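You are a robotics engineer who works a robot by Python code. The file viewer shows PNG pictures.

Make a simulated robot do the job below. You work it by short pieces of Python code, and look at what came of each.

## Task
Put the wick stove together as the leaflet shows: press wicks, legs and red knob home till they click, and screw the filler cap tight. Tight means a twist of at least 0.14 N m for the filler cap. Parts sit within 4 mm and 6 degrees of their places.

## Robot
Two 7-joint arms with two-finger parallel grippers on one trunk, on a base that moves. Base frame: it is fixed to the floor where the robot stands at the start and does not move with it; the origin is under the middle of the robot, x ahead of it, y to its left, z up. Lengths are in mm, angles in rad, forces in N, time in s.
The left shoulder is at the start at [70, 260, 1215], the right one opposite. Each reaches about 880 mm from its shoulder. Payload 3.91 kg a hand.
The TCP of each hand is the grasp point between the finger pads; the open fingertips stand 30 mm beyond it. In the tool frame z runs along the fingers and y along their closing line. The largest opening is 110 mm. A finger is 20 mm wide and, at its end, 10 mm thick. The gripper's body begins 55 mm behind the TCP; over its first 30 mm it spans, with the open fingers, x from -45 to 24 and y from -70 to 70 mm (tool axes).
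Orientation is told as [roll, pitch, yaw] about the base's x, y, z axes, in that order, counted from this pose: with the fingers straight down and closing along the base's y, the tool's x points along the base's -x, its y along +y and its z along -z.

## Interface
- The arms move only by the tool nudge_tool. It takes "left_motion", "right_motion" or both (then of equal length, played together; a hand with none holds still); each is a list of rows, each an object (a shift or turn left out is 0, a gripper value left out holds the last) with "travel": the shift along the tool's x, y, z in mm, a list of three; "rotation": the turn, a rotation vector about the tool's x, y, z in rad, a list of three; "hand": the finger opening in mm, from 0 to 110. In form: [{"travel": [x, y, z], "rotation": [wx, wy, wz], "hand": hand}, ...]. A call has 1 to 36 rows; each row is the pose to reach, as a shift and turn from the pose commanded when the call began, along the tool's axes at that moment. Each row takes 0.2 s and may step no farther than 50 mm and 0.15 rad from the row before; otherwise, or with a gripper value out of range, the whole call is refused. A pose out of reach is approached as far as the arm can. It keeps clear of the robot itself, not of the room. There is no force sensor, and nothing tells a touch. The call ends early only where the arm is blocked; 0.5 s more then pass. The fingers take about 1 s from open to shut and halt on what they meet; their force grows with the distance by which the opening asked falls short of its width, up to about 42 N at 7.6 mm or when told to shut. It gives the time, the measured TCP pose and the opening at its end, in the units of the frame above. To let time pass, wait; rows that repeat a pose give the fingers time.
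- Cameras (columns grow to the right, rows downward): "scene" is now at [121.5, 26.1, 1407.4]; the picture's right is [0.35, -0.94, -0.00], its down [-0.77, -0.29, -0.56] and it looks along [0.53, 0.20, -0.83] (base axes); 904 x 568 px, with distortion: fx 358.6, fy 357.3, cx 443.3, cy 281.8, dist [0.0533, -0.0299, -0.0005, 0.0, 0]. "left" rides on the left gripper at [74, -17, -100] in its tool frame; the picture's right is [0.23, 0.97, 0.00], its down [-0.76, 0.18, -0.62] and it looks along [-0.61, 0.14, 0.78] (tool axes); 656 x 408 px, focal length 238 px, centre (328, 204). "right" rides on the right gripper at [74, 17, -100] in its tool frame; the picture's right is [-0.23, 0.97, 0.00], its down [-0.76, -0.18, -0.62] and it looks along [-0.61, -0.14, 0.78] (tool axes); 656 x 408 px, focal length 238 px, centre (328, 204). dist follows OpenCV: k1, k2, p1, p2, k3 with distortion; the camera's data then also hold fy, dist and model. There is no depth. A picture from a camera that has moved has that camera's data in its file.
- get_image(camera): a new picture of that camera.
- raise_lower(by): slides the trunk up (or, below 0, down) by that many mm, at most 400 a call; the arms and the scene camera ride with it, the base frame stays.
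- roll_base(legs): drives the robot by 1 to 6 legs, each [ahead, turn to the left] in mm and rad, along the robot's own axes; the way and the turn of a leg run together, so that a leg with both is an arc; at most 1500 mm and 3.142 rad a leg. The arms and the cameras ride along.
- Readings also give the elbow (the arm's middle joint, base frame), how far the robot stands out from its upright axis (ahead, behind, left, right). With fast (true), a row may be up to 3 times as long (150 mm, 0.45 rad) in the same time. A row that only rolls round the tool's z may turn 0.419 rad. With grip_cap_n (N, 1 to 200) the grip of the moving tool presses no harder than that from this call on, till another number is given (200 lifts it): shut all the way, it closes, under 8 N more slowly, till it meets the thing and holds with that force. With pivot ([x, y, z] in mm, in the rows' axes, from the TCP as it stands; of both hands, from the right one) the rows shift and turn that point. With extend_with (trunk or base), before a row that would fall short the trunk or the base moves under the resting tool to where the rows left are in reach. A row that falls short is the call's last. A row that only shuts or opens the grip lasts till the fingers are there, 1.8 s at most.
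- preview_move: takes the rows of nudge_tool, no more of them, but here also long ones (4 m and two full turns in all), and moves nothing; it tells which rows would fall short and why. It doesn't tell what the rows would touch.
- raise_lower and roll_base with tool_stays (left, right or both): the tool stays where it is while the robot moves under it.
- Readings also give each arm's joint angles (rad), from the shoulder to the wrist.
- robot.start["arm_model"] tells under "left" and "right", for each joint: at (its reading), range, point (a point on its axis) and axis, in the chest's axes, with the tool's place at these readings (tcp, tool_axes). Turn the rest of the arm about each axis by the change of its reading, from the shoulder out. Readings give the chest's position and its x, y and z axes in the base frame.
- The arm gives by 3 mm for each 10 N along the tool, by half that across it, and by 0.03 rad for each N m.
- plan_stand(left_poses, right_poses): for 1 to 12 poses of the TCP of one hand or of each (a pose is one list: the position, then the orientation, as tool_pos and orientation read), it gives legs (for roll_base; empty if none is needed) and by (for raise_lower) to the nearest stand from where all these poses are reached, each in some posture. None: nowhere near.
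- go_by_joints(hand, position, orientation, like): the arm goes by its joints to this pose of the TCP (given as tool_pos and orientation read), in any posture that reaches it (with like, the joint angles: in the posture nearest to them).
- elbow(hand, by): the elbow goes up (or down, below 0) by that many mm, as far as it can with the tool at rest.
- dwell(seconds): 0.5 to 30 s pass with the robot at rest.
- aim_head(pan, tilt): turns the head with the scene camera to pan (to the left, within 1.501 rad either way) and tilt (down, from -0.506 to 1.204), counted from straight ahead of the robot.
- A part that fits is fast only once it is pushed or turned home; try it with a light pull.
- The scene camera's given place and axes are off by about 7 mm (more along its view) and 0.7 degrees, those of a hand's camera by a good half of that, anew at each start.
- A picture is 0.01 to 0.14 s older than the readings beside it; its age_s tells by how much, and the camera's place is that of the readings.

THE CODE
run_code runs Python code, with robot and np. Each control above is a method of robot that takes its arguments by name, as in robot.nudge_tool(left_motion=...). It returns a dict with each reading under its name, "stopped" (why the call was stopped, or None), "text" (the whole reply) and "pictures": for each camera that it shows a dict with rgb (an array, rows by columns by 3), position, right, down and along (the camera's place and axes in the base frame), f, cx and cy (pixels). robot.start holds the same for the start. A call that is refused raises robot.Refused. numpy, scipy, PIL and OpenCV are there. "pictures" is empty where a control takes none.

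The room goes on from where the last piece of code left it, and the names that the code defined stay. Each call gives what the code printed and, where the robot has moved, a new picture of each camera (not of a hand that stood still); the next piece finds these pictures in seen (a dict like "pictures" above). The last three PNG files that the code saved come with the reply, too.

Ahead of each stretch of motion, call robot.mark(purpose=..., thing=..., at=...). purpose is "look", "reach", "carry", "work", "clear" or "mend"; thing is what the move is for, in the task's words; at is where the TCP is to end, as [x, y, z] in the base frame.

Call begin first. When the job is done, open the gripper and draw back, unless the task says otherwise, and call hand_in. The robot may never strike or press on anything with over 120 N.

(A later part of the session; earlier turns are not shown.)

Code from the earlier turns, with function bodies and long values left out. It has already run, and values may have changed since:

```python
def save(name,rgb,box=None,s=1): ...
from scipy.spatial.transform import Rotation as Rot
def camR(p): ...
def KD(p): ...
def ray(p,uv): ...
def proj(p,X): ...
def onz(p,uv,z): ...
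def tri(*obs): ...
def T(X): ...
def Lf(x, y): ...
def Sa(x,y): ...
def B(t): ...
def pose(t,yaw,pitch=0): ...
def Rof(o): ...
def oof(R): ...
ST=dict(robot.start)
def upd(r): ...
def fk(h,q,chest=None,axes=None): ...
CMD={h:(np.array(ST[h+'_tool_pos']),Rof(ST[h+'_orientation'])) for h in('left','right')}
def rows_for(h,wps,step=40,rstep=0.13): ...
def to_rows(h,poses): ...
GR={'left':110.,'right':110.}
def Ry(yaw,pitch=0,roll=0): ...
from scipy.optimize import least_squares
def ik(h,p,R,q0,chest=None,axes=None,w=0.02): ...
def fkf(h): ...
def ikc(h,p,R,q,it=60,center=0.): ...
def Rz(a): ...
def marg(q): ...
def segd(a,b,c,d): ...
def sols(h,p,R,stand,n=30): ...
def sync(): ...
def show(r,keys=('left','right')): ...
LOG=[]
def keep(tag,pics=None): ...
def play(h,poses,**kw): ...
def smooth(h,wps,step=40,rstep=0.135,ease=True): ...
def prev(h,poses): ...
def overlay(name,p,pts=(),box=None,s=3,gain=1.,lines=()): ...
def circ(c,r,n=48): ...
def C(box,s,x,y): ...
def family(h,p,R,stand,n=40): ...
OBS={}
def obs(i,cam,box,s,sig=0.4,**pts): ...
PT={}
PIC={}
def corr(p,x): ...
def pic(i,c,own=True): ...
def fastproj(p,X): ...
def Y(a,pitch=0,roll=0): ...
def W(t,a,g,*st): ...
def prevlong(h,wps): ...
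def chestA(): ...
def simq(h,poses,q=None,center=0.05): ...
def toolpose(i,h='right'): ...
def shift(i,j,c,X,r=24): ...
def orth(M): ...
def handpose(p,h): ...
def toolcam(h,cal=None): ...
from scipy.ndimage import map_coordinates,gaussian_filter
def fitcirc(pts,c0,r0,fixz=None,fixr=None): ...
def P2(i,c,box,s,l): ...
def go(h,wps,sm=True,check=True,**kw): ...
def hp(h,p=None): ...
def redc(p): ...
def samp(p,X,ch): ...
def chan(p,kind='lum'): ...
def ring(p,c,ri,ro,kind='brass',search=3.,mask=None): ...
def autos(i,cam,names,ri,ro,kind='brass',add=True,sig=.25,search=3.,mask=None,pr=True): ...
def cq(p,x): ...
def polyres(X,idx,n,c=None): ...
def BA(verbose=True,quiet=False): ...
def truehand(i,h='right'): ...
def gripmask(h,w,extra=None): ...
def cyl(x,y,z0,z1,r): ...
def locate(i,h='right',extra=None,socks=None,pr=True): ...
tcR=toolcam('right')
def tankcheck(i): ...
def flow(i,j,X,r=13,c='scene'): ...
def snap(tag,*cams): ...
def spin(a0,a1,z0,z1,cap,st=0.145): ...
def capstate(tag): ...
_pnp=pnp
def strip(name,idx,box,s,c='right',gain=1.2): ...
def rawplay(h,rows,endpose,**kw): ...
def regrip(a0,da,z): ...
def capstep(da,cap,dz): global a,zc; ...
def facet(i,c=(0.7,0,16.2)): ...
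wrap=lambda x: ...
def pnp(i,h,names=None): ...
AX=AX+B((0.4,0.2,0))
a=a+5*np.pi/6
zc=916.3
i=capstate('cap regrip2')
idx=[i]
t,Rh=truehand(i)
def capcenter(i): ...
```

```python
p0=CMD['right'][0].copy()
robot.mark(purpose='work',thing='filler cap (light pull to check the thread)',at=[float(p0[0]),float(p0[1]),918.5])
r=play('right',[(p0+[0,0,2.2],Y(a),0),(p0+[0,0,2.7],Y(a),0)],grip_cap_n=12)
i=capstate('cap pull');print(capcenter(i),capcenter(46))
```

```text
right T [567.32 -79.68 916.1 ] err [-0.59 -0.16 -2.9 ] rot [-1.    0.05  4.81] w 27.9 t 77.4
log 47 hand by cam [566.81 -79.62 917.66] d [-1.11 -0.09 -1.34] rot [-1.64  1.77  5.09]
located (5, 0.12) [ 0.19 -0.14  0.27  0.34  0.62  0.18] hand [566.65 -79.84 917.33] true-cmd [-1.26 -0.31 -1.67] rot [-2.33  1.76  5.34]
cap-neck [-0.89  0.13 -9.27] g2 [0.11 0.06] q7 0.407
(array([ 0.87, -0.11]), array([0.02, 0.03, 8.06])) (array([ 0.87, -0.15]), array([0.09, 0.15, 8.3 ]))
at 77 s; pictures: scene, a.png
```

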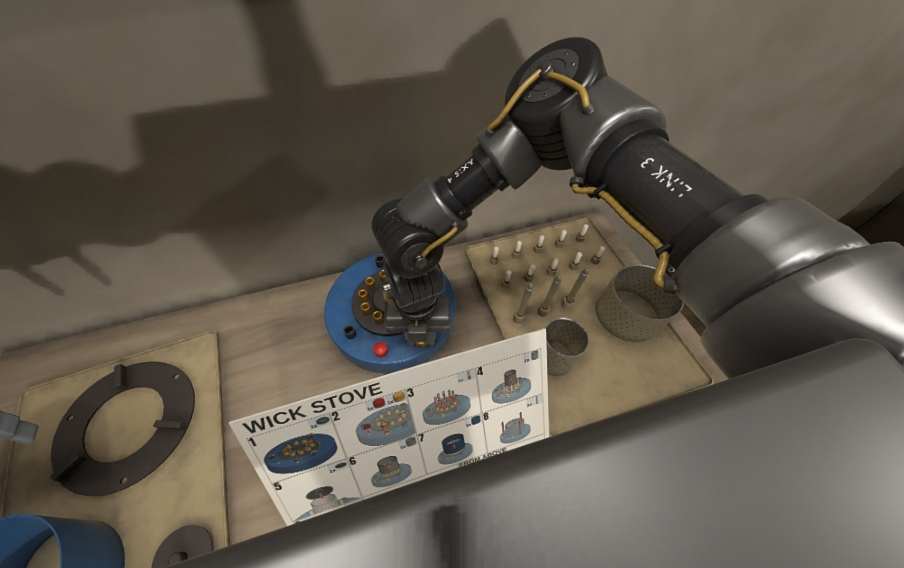

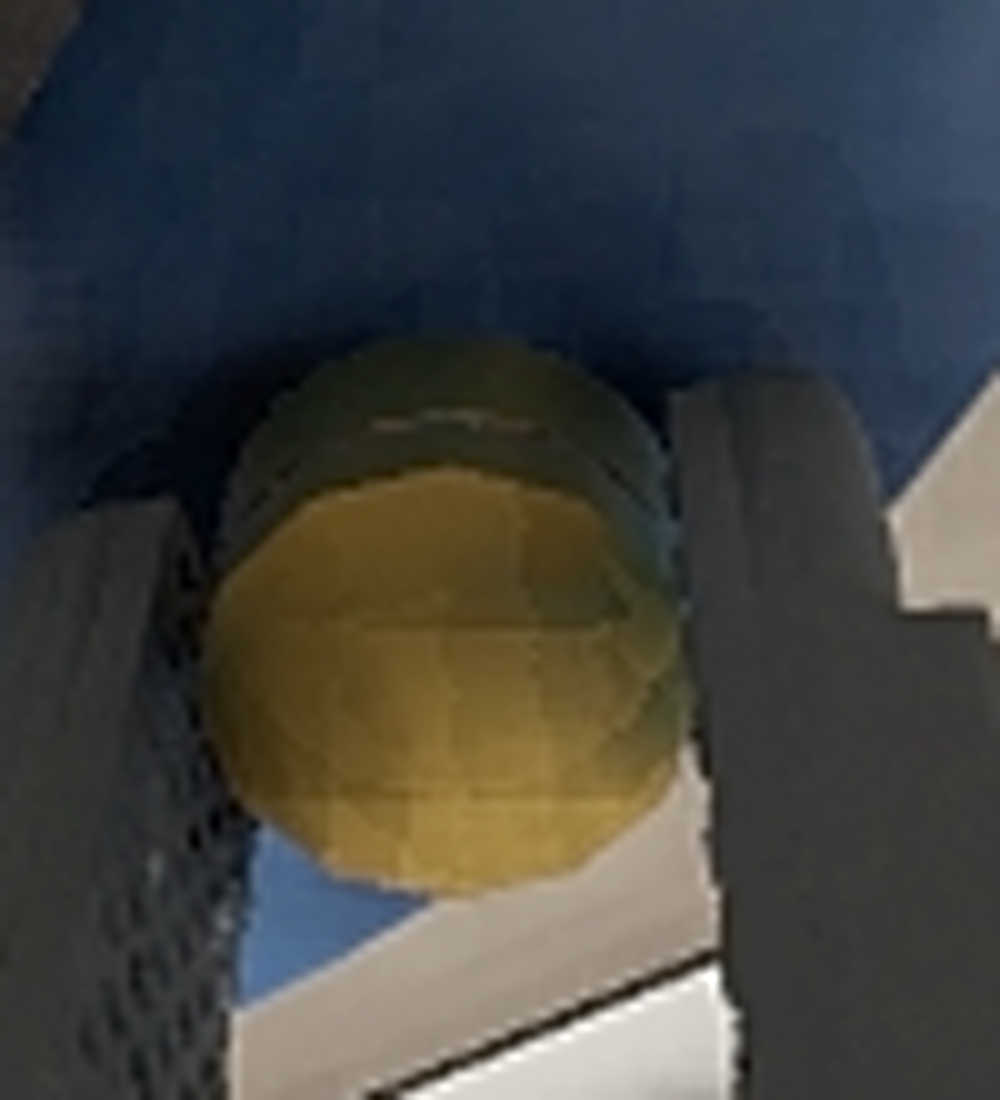

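```python
robot.mark(purpose='work',thing='filler cap (screw tight)',at=[float(AX[0]),float(AX[1]),915.5])
CP=np.array([0.9,0,33.5]);AX=CMD['right'][0]+Y(a)@CP+B((-0.9,-0.2,0));zc=916.0;f0=0.215
for k in range(8):
    e,f=capstep(0.32,12,0.08);fc=facet(idx[-1]);print('facet',fc,round(wrap(fc[0]-f0),3),capcenter(idx[-1])[1][2].round(2))
    if f>1 or abs(wrap(fc[0]-f0))>0.045: break
strip('a.png',idx[-4:],(295,138,358,208),6)
```

```text
right T [567.46 -79.1  916.1 ] err [0.32 0.37 0.18] rot [-2.59 -1.13  1.81] w 27.9 t 78.4
log 48 hand by cam [566.38 -78.95 916.2 ] d [-0.76  0.52  0.28] rot [-0.72 -1.23  2.05]
located (6, 0.22) [-0.95  0.48 -0.95  0.45  7.3  -7.47] hand [566.6  -79.08 917.2 ] true-cmd [-0.54  0.38  1.28] rot [-1.8  -0.81 12.44]
cap-neck [-0.11  0.4  -9.39] g2 [ 0.11 -0.18] q7 0.709
== yaw 2.54 lag 12.4 tank 0.22 z 917.2
facet (0.255, 0.21) 0.04 8.6
right T [567.7  -78.95 916.  ] err [0.36 0.31 0.16] rot [-2.3   1.92 -3.19] w 27.9 t 79.6
log 49 hand by cam [567.69 -78.61 916.99] d [0.36 0.64 1.15] rot [-0.32  0.5  -0.1 ]
located (9, 0.21) [ 0.37  0.33 -0.13  2.    2.83 -0.41] hand [567.04 -78.92 917.15] true-cmd [-0.29  0.33  1.31] rot [-2.95  1.45  1.98]
cap-neck [ 0.05  0.31 -9.45] g2 [-0.12 -0.07] q7 1.019
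== yaw 2.22 lag 2.0 tank 0.14 z 917.15
facet (0.243, 0.24) 0.028 8.48
right T [567.74 -78.75 915.9 ] err [0.15 0.37 0.14] rot [-4.24 -2.65  1.81] w 27.9 t 80.6
log 50 hand by cam [567.25 -78.07 916.88] d [-0.34  1.05  1.12] rot [-4.18 -0.5   2.54]
located (8, 0.2) [-0.66 -0.24 -0.63  0.59  7.44 -7.33] hand [567.07 -78.72 917.18] true-cmd [-0.52  0.4   1.42] rot [-4.96  0.67 12.9 ]
cap-neck [-0.13  0.31 -9.41] g2 [0.2  0.37] q7 1.323
== yaw 1.9 lag 12.9 tank 0.42 z 917.18
facet (0.238, 0.18) 0.023 8.76
right T [567.94 -78.8  915.8 ] err [0.06 0.28 0.12] rot [-3.91 -5.07  3.82] w 27.9 t 81.6
log 51 hand by cam [568.48 -78.19 916.6 ] d [0.61 0.88 0.92] rot [-3.59 -4.12  2.99]
located (7, 0.21) [ 0.42 -0.22 -0.5  -0.12  2.97 -3.12] hand [567.62 -78.48 916.85] true-cmd [-0.25  0.6   1.17] rot [-3.42 -3.77  7.27]
cap-neck [ 0.28  0.55 -9.74] g2 [0.41 0.07] q7 1.627
== yaw 1.58 lag 7.3 tank 0.41 z 916.85
facet (0.234, 0.18) 0.019 9.09
right T [567.4  -78.47 916.6 ] err [-0.76  0.65  1.  ] rot [-3.15 -1.75  1.82] w 27.9 t 82.8
log 52 hand by cam [567.   -78.19 916.7 ] d [-1.16  0.93  1.1 ] rot [-3.09 -0.15  2.38]
located (3, 0.12) [-1.13  0.14 -0.14  0.32 -0.07 -0.25] hand [567.98 -78.78 916.88] true-cmd [-0.18  0.34  1.28] rot [-3.47 -0.17  2.53]
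cap-neck [ 0.22  0.29 -9.71] g2 [ 0.48 -0.13] q7 1.932
== yaw 1.26 lag 2.5 tank 0.5 z 916.88
facet (-0.256, 0.25) 0.053 8.56
at 83 s; pictures: scene, right, a.png
```

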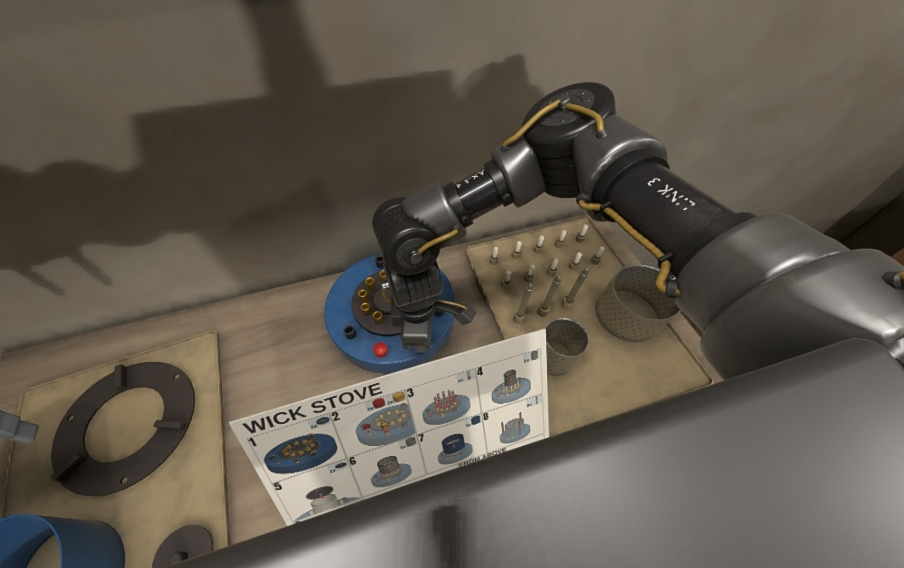

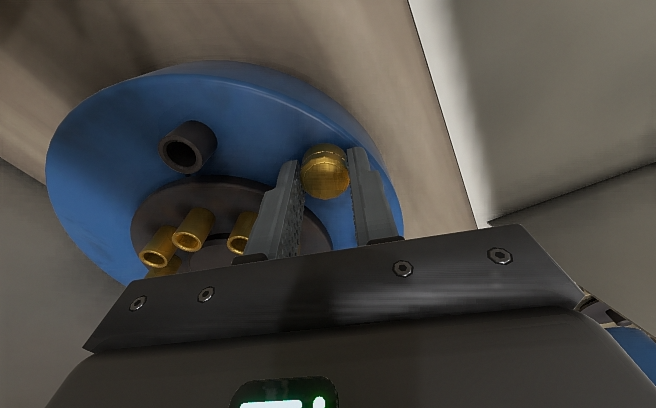

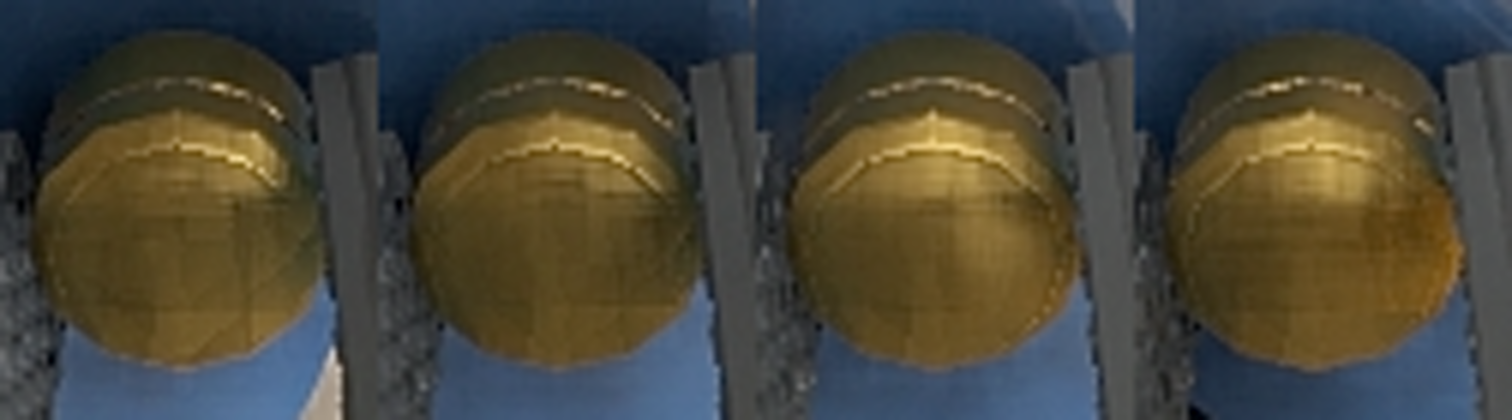

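```python
f0=0.245
def quietstep(da,cap,dz):
    import io,contextlib
    with contextlib.redirect_stdout(io.StringIO()): e,f=capstep(da,cap,dz)
    j=idx[-1];fc=facet(j);s=wrap(fc[0]-f0);st=LOG[j]['st']
    print(j,'yaw %.2f lag %.1f readlag %.1f tank %.2f slip %.3f amp %.2f w %.1f h %.2f z %.2f q7 %.2f'%(a,e,Rot.from_matrix(Rof(st['right_orientation'])@CMD['right'][1].T).as_rotvec()[2]*1000,f,s,fc[1],st['right_grip_width'],capcenter(j)[1][2],truehand(j)[0][2],st['right_joint angles'][6]));return f,s
for k in range(3):
    f,s=quietstep(0.345,12,0.06)
    if f>1 or abs(s)>0.06: break
strip('a.png',idx[-4:],(295,138,358,208),6)
```

```text
53 yaw 0.92 lag -5.6 readlag -4.2 tank 0.21 slip 0.022 amp 0.24 w 27.9 h 8.89 z 916.91 q7 2.26
54 yaw 0.57 lag -0.2 readlag -1.2 tank 0.22 slip -0.010 amp 0.25 w 27.9 h 8.86 z 917.12 q7 2.60
55 yaw 0.23 lag 0.7 readlag 0.8 tank 0.21 slip 0.005 amp 0.20 w 27.9 h 8.22 z 916.75 q7 2.92
at 86 s; pictures: scene, right, a.png
```

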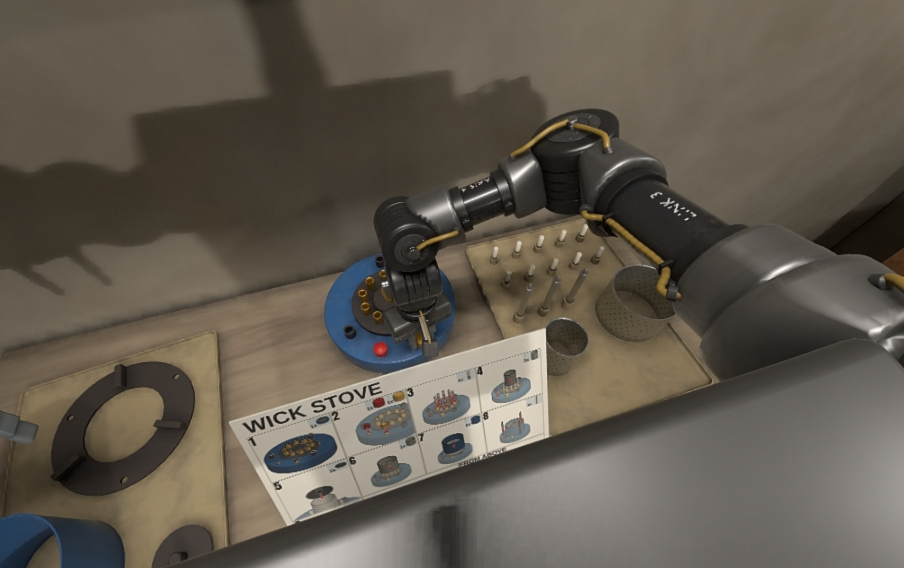

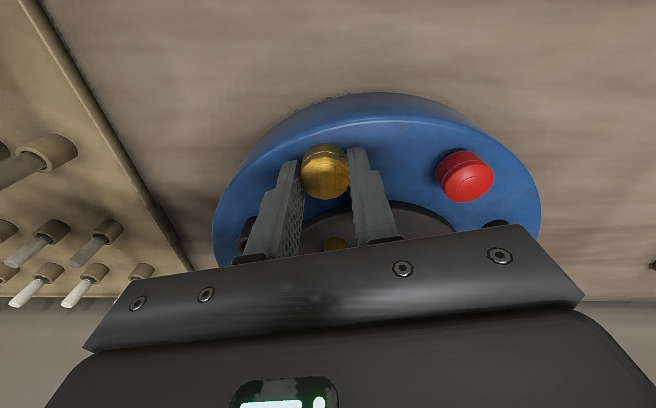

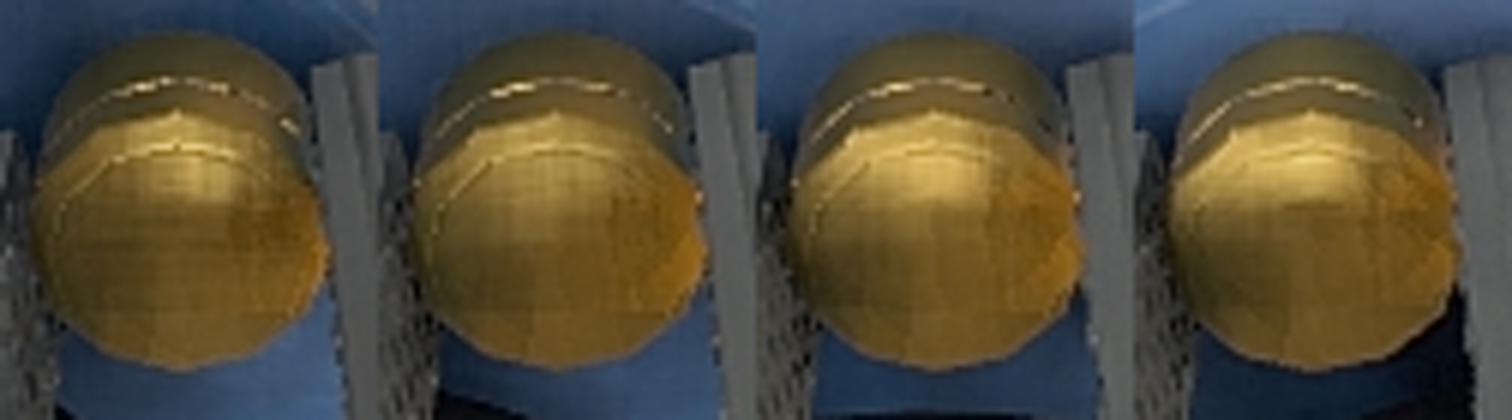

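```python
AX=AX+B((0.6,0.1,0))
r=regrip(a,7*np.pi/6,916.0);a=a+7*np.pi/6;zc=916.0
p0=CMD['right'][0].copy()
r=play('right',[(p0,Y(a),0)],grip_cap_n=20)
CP=np.array([0,0,33.5]);i=capstate('cap regrip3');idx=[i];print(facet(i),capcenter(i),capcenter(34))
robot.mark(purpose='work',thing='filler cap (light pull to check the thread)',at=[float(p0[0]),float(p0[1]),920.])
r=play('right',[(p0+[0,0,3.5],Y(a),0),(p0+[0,0,4.5],Y(a),0)],grip_cap_n=20)
i=capstate('cap pull2');print(capcenter(i))
strip('b.png',[34,i-1,i],(270,120,380,210),4)
```

```text
right [568.8  -79.51 916.7 ] [0.001, -0.002, -2.162] 38.0 [1.569, 0.038, -2.208, 1.791, -0.948, -0.133, -0.616] 89.2
right T [567.85 -79.6  916.7 ] err [-0.63  0.27  0.7 ] rot [-2.22  0.29  2.81] w 27.8 t 90.9
log 56 hand by cam [567.02 -81.   915.33] d [-1.47 -1.13 -0.67] rot [-3.05  3.24  3.1 ]
located (4, 0.15) [-0.64  0.79 -0.85 -0.22  1.09 -0.86] hand [566.67 -80.63 916.5 ] true-cmd [-1.81 -0.75  0.5 ] rot [-3.43  3.27  4.45]
cap-neck [ -0.92  -0.7  -10.09] g2 [-0.1   0.13] q7 -0.616
(0.232, 0.2) (array([ 0.79, -0.16]), array([-0.1 ,  0.18,  7.72])) (array([ 0.33, -0.12]), array([-0.06,  0.11,  9.07]))
right T [567.85 -79.6  916.7 ] err [-0.63  0.27 -3.8 ] rot [-2.76  3.06  2.81] w 27.9 t 91.4
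log 57 hand by cam [567.1  -81.12 915.38] d [-1.39 -1.25 -5.12] rot [-2.67  4.25  3.27]
located (4, 0.15) [-0.74  0.78 -0.84 -0.16  0.94 -0.77] hand [566.7  -80.63 916.54] true-cmd [-1.78 -0.76 -3.96] rot [-2.97  4.26  4.46]
cap-neck [ -0.93  -0.68 -10.05] g2 [0.14 0.36] q7 -0.614
(array([ 0.78, -0.12]), array([-0.08,  0.15,  7.74]))
at 91 s; pictures: scene, right, a.png, b.png
```

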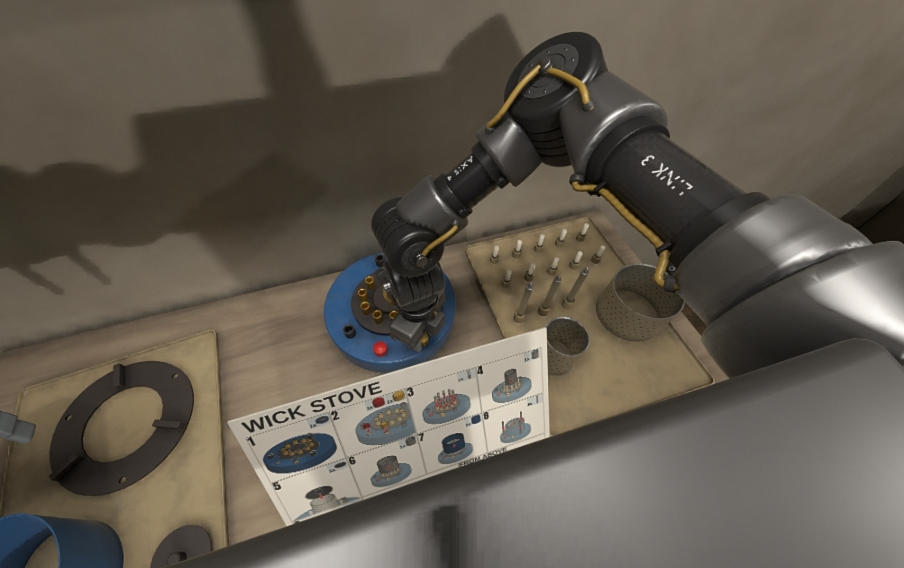

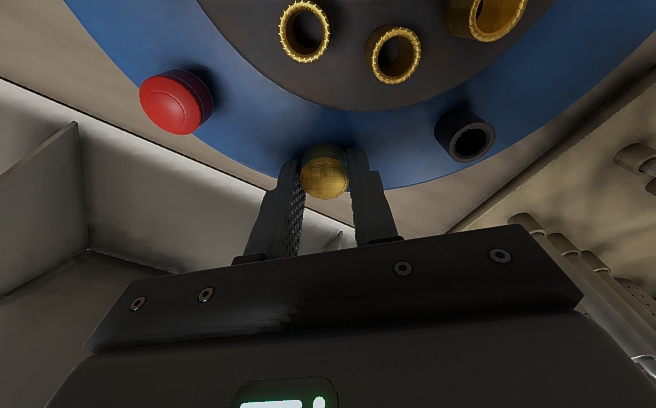

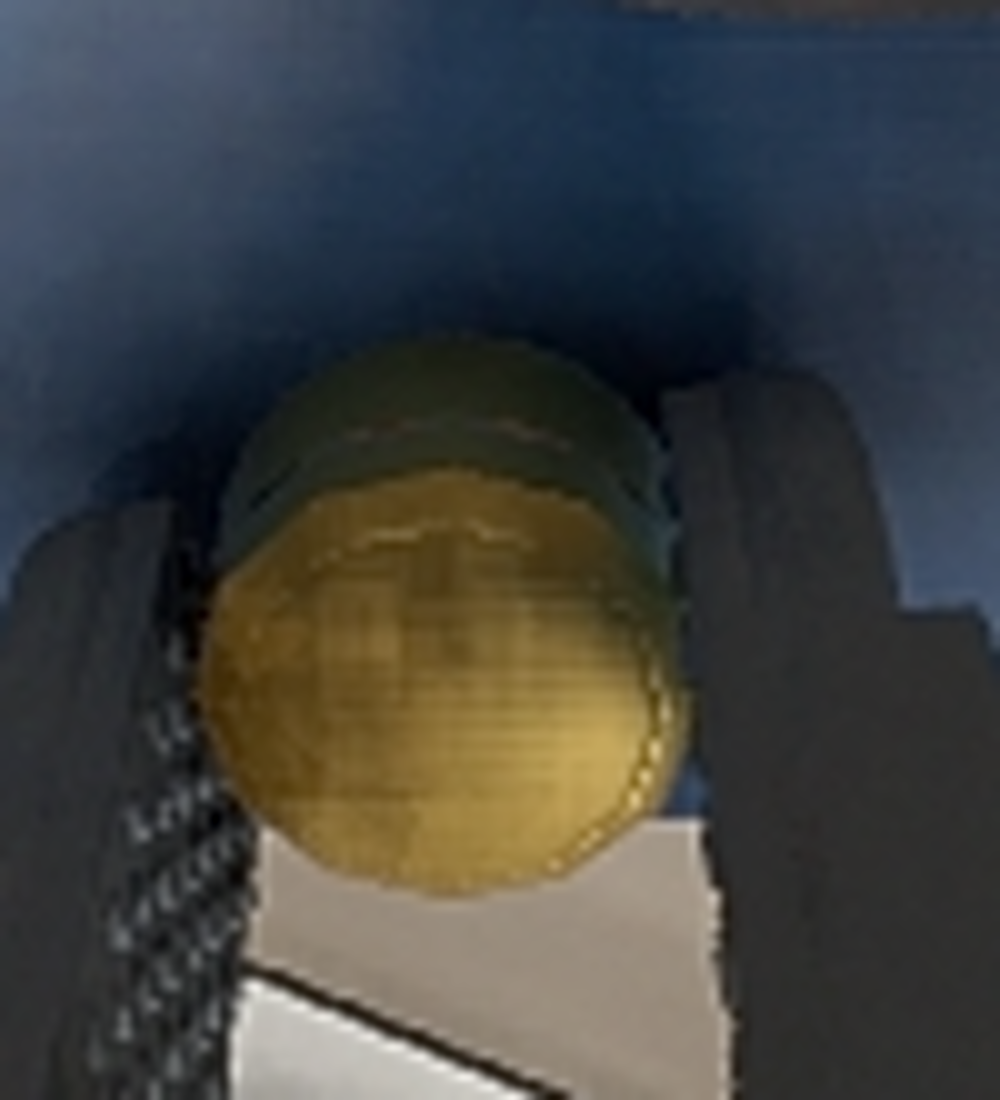

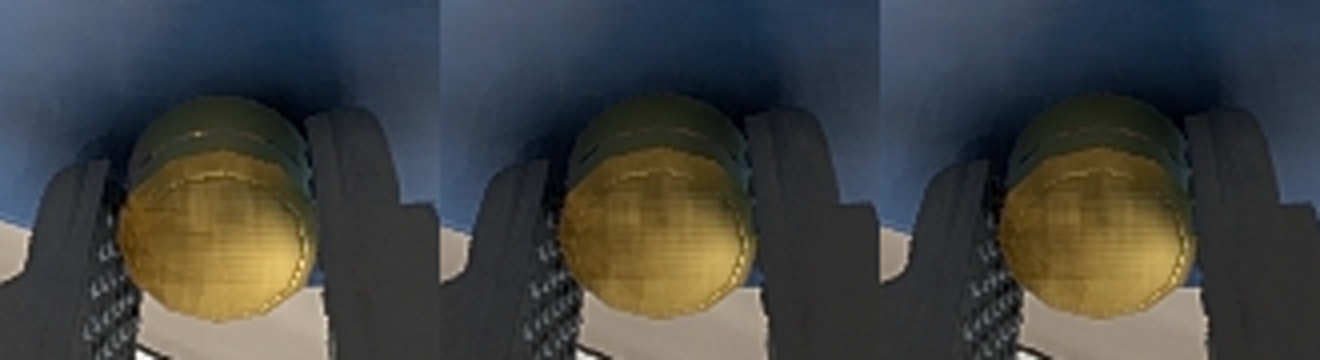

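```python
robot.mark(purpose='work',thing='filler cap (screw tight)',at=[float(AX[0]),float(AX[1]),915.5])
CP=np.array([0.9,0,33.5]);AX=np.r_[CMD['right'][0][:2],916]+Y(a)@CP+B((-1.1,-0.3,0));zc=915.8;f0=0.245
for k in range(4):
    f,s=quietstep(0.9,14,0.2)
    if f>1 or abs(s)>0.06: break
strip('a.png',idx[-4:],(295,138,358,208),6)
```

```text
58 yaw 2.99 lag 6.0 readlag -3.2 tank 0.14 slip -0.004 amp 0.20 w 28.0 h 7.29 z 916.11 q7 0.24
59 yaw 2.09 lag 6.6 readlag 5.6 tank 0.25 slip -0.009 amp 0.21 w 28.0 h 7.62 z 916.13 q7 1.10
60 yaw 1.19 lag 4.4 readlag -0.4 tank 0.60 slip 0.007 amp 0.24 w 28.0 h 8.64 z 915.73 q7 1.99
61 yaw 0.29 lag 3.0 readlag 3.6 tank 0.39 slip 0.000 amp 0.22 w 28.0 h 6.89 z 915.11 q7 2.86
at 99 s; pictures: scene, right, a.png
```

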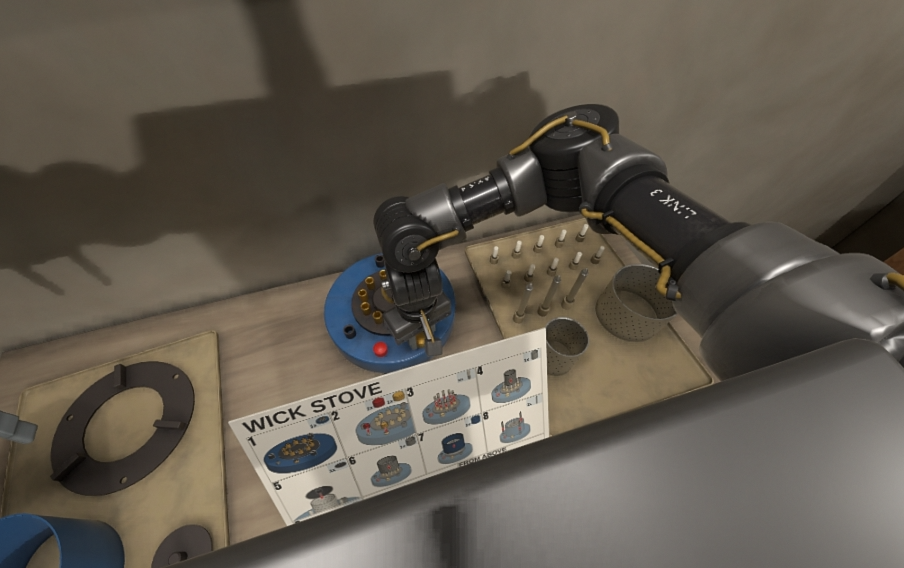

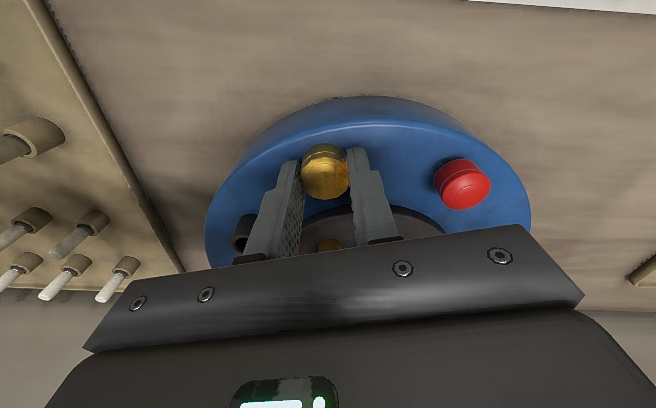

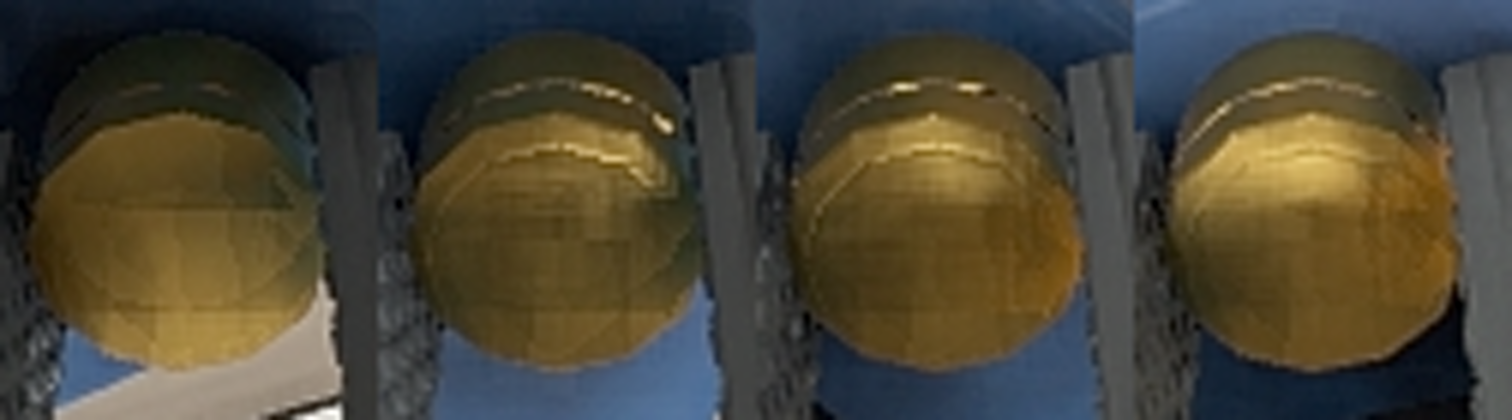

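```python
AX=AX+B((0.3,0.1,0))
r=regrip(a,11*np.pi/6,915.3);a=a+11*np.pi/6;zc=915.3
p0=CMD['right'][0].copy()
r=play('right',[(p0,Y(a),0)],grip_cap_n=14)
CP=np.array([0,0,33.5]);i=capstate('cap regrip4');idx=[i];print(facet(i),capcenter(i))
cx=capcenter(i)[0][0];CP=np.array([np.clip(cx,-1,1),0,33.5]);print(CP);AX=np.r_[AX[:2],0]
for k in range(4):
    f,s=quietstep(1.42,14,0.35)
    if f>1 or abs(s)>0.06: break
strip('a.png',idx[-4:],(295,138,358,208),6)
```

```text
right [567.18 -78.52 915.2 ] [0.003, -0.003, -0.003] 37.7 [1.597, 0.007, -2.276, 1.796, -0.873, -0.122, -2.749] 103.1
right T [567.77 -79.07 915.6 ] err [-0.57  0.39  0.3 ] rot [ 0.99 -3.    2.22] w 27.9 t 104.3
log 62 hand by cam [566.79 -80.61 916.51] d [-1.55 -1.16  1.21] rot [ 0.34 -4.71  1.62]
located (1, 0.01) [-0.01 -0.12 -0.    0.07 -0.01 -0.08] hand [566.69 -80.58 916.43] true-cmd [-1.65 -1.12  1.13] rot [ 0.32 -4.62  1.68]
cap-neck [ -0.64  -0.53 -10.17] g2 [0.16 0.23] q7 -2.751
(-0.219, 0.07) (array([-0.77, -0.14]), array([-0.35, -0.66,  7.72]))
[-0.77  0.   33.5 ]
63 yaw 4.63 lag 11.6 readlag 3.2 tank 0.30 slip 0.036 amp 0.06 w 28.2 h 7.21 z 915.86 q7 -1.40
64 yaw 3.21 lag 9.4 readlag 1.2 tank 0.27 slip 0.046 amp 0.08 w 28.2 h 6.01 z 915.26 q7 -0.04
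65 yaw 1.79 lag 5.6 readlag 4.0 tank 0.23 slip -0.177 amp 0.16 w 28.4 h 6.62 z 914.96 q7 1.38
at 113 s; pictures: scene, right, a.png
```

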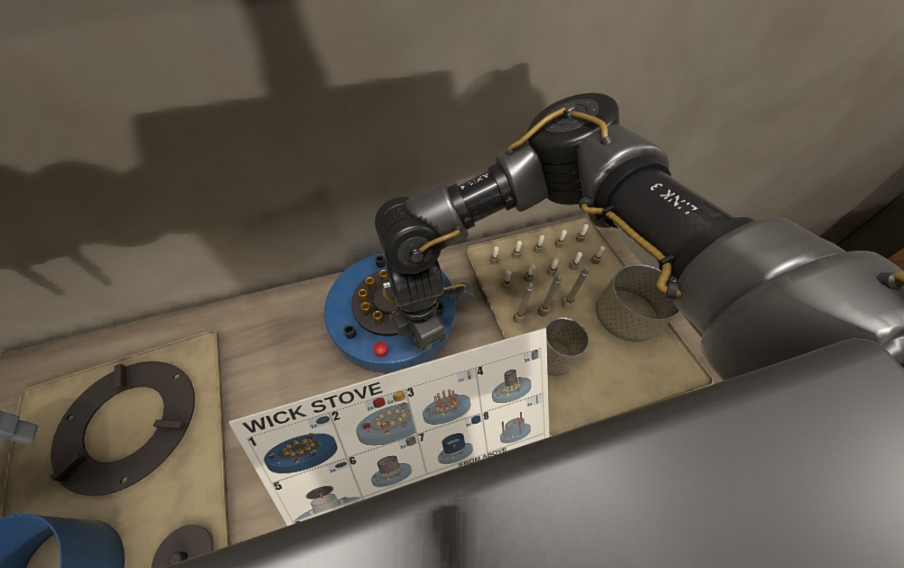

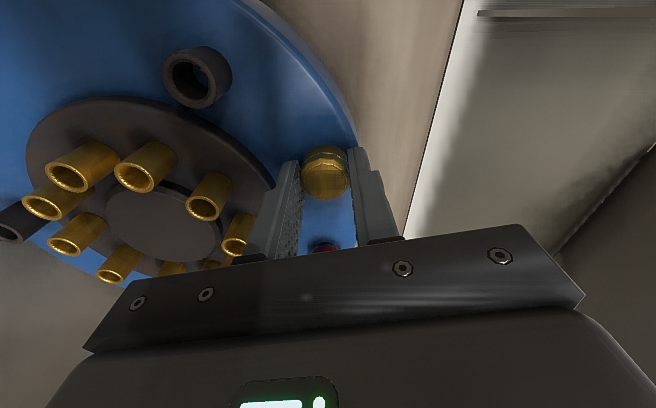

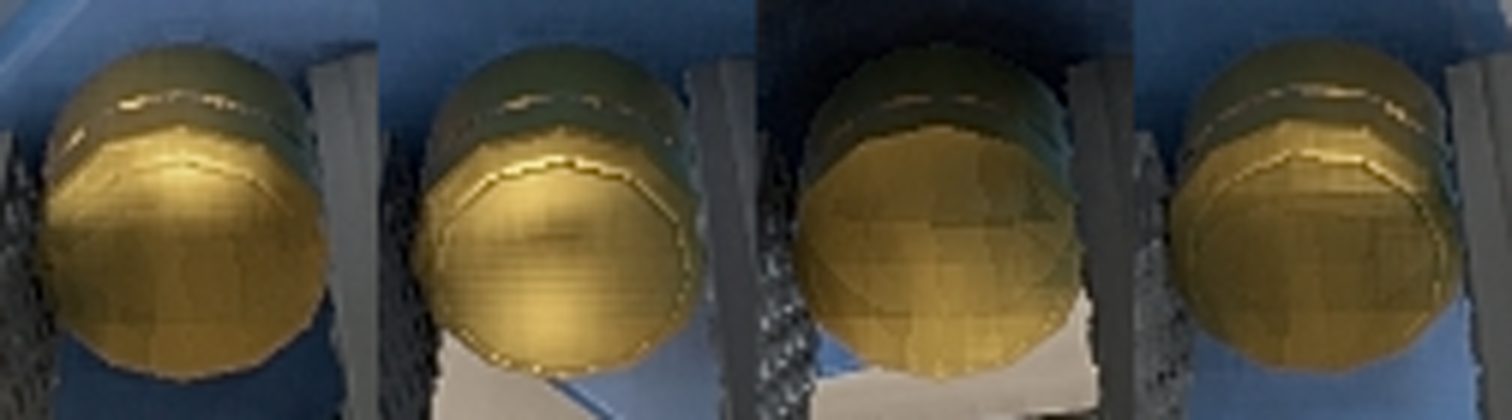

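```python
print(facet(65,(-0.2,0,16.2)),capcenter(65))
r=play('right',[(CMD['right'][0],Y(a),0)],grip_cap_n=25)
f,s=quietstep(0.2,25,0.0);print(facet(idx[-1],(-0.2,0,16.2)))
f,s=quietstep(0.15,25,0.0);print(facet(idx[-1],(-0.2,0,16.2)))
strip('a.png',idx[-3:],(295,138,358,208),8)
```

```text
(0.065, 0.23) (array([ 0.1 , -0.72]), array([ 0.74, -0.03,  6.62]))
right T [568.75 -79.7  914.9 ] err [0.25 0.51 0.65] rot [ 1.34 -0.47  4.04] w 28.0 t 113.2
66 yaw 1.59 lag 7.7 readlag 5.0 tank 0.07 slip 0.078 amp 0.03 w 27.9 h 0.57 z 915.06 q7 1.57
(0.088, 0.06)
67 yaw 1.44 lag 18.4 readlag 9.0 tank 0.31 slip 0.045 amp 0.14 w 27.7 h 7.30 z 915.09 q7 1.74
(-0.231, 0.27)
at 115 s; pictures: scene, right, a.png
```

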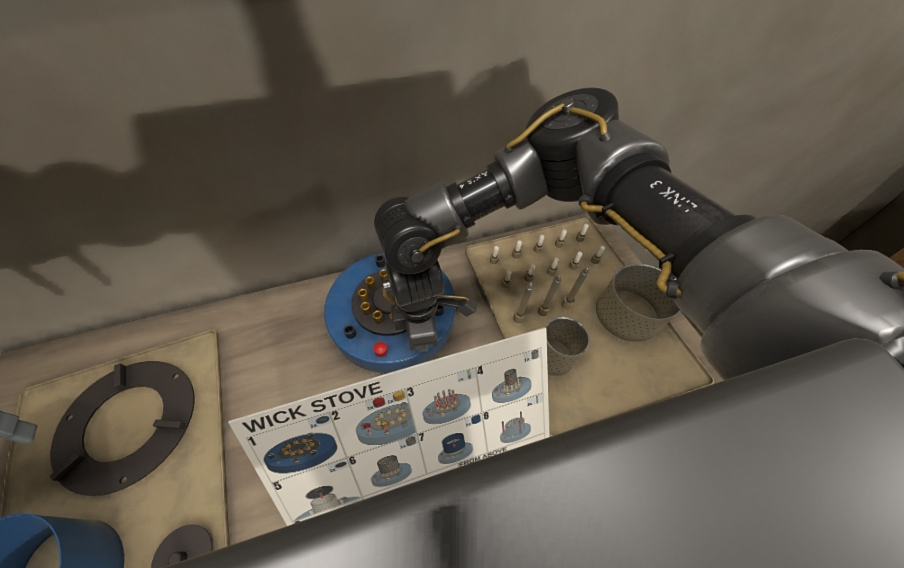

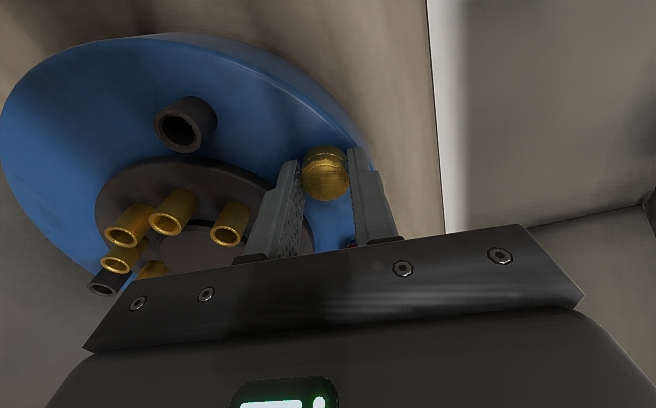

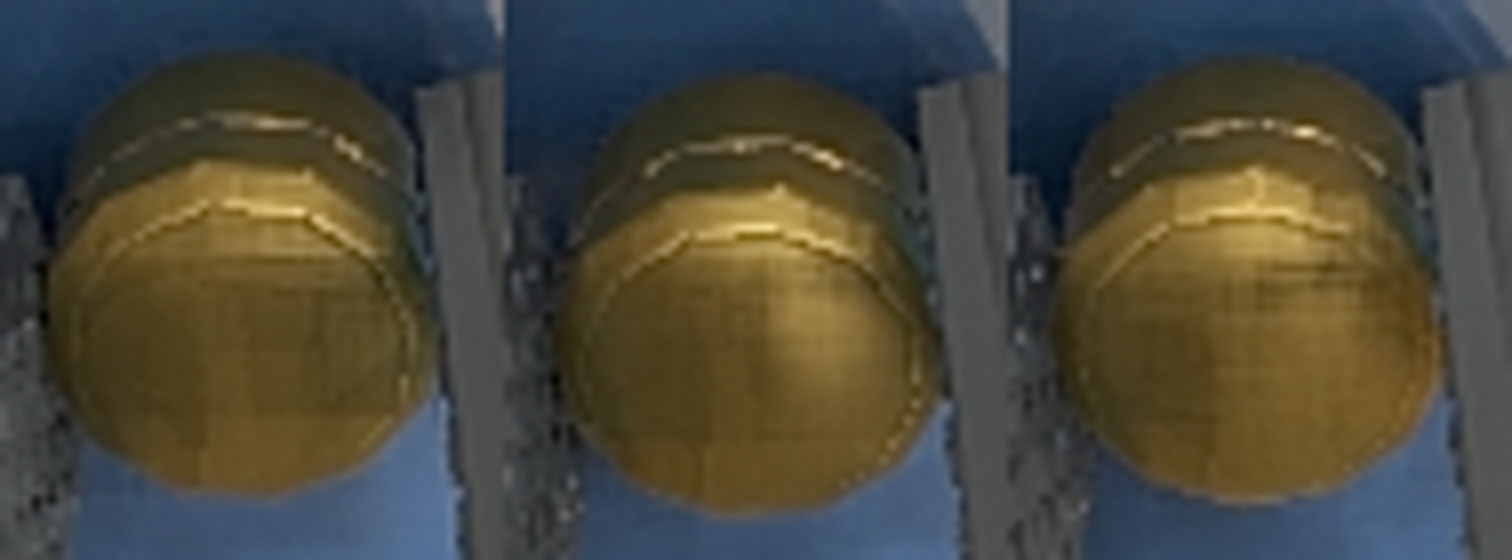

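```python
def ease(ps,h,tail=(0.55,0.85,0.97)):
    """soften the end of a path: the last row is split into shrinking steps"""
    p0,R0_,g0=(ps[-2] if len(ps)>1 else (CMD[h][0],CMD[h][1],GR[h]));p1,R1,g1=ps[-1];rv=Rot.from_matrix(R0_.T@R1).as_rotvec()
    return ps[:-1]+[(p0+(p1-p0)*s,R0_@Rot.from_rotvec(rv*s).as_matrix(),g1) for s in tail]+[ps[-1]]
def go(h,wps,pre=(),tail=(0.65,0.94),check=True,**kw):
    sv=(CMD[h],GR[h])
    if pre: CMD[h]=(pre[-1][0],pre[-1][1]);GR[h]=pre[-1][2]
    try: ps=smooth(h,wps,**{k:kw.pop(k) for k in('step','rstep') if k in kw})
    finally: CMD[h],GR[h]=sv
    ps=ease(list(pre)+ps,h,tail)
    if check:
        t=prev(h,ps)
        if not t.startswith('every'): print('NOT MOVED:',t);raise RuntimeError('path')
    return play(h,ps,**kw)
for j in list(OBS):
    if j[0] in range(24,68): del OBS[j]
u=C((270,120),10,965,510);o,d=ray(tcR,u);print('finger step',o+d*(10-o[0])/d[0]);o,d=ray(tcR,C((270,120),10,1045,512));print(o+d*(10-o[0])/d[0])
YW=np.pi/2;RW=Y(YW);w=T(PT['w5']);t=T(CMD['right'][0]);print(w)
robot.mark(purpose='clear',thing='filler cap',at=[float(x) for x in B((t[0],t[1],950))])
r=play('right',[(B((t[0],t[1],915.3)),Y(a+0.01),38),(B((t[0],t[1],928)),Y(a+0.02),38),(B((t[0],t[1],950)),Y(a+0.03),38)],grip_cap_n=200)
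robot.mark(purpose='reach',thing='wick 1',at=[float(x) for x in B((w[0],w[1],889))])
r=go('right',[W((600,-120,985),YW,34),W((665,-230,985),YW,28),W((w[0],w[1]+8,950),YW,24),W((w[0],w[1],922),YW,24)])
i=snap('w5 hover','right','scene')
overlay('a.png',pic(i,'right'),[PT['w%d'%k] for k in range(10)],(130,20,450,240),5,1.2)
overlay('b.png',pic(i,'right'),[PT['w5']],(285,110,375,200),12,1.2)
```

```text
finger step [10.   23.19  2.26]
[10.   26.84  0.7 ]
[ 680.56 -315.63  877.  ]
right T [568.13 -80.17 949.5 ] err [-0.11  0.04 -0.5 ] rot [-0.49 -4.09 -2.96] w 37.9 t 116.4
right T [ 679.34 -313.67  922.5 ] err [-1.22  1.96  0.5 ] rot [0.53 2.17 3.2 ] w 24.8 t 118.7
log 68 hand by cam [ 678.81 -313.43  921.54] d [-1.75  2.21 -0.46] rot [0.53 0.23 0.17]
at 119 s; pictures: scene, right, a.png, b.png
```

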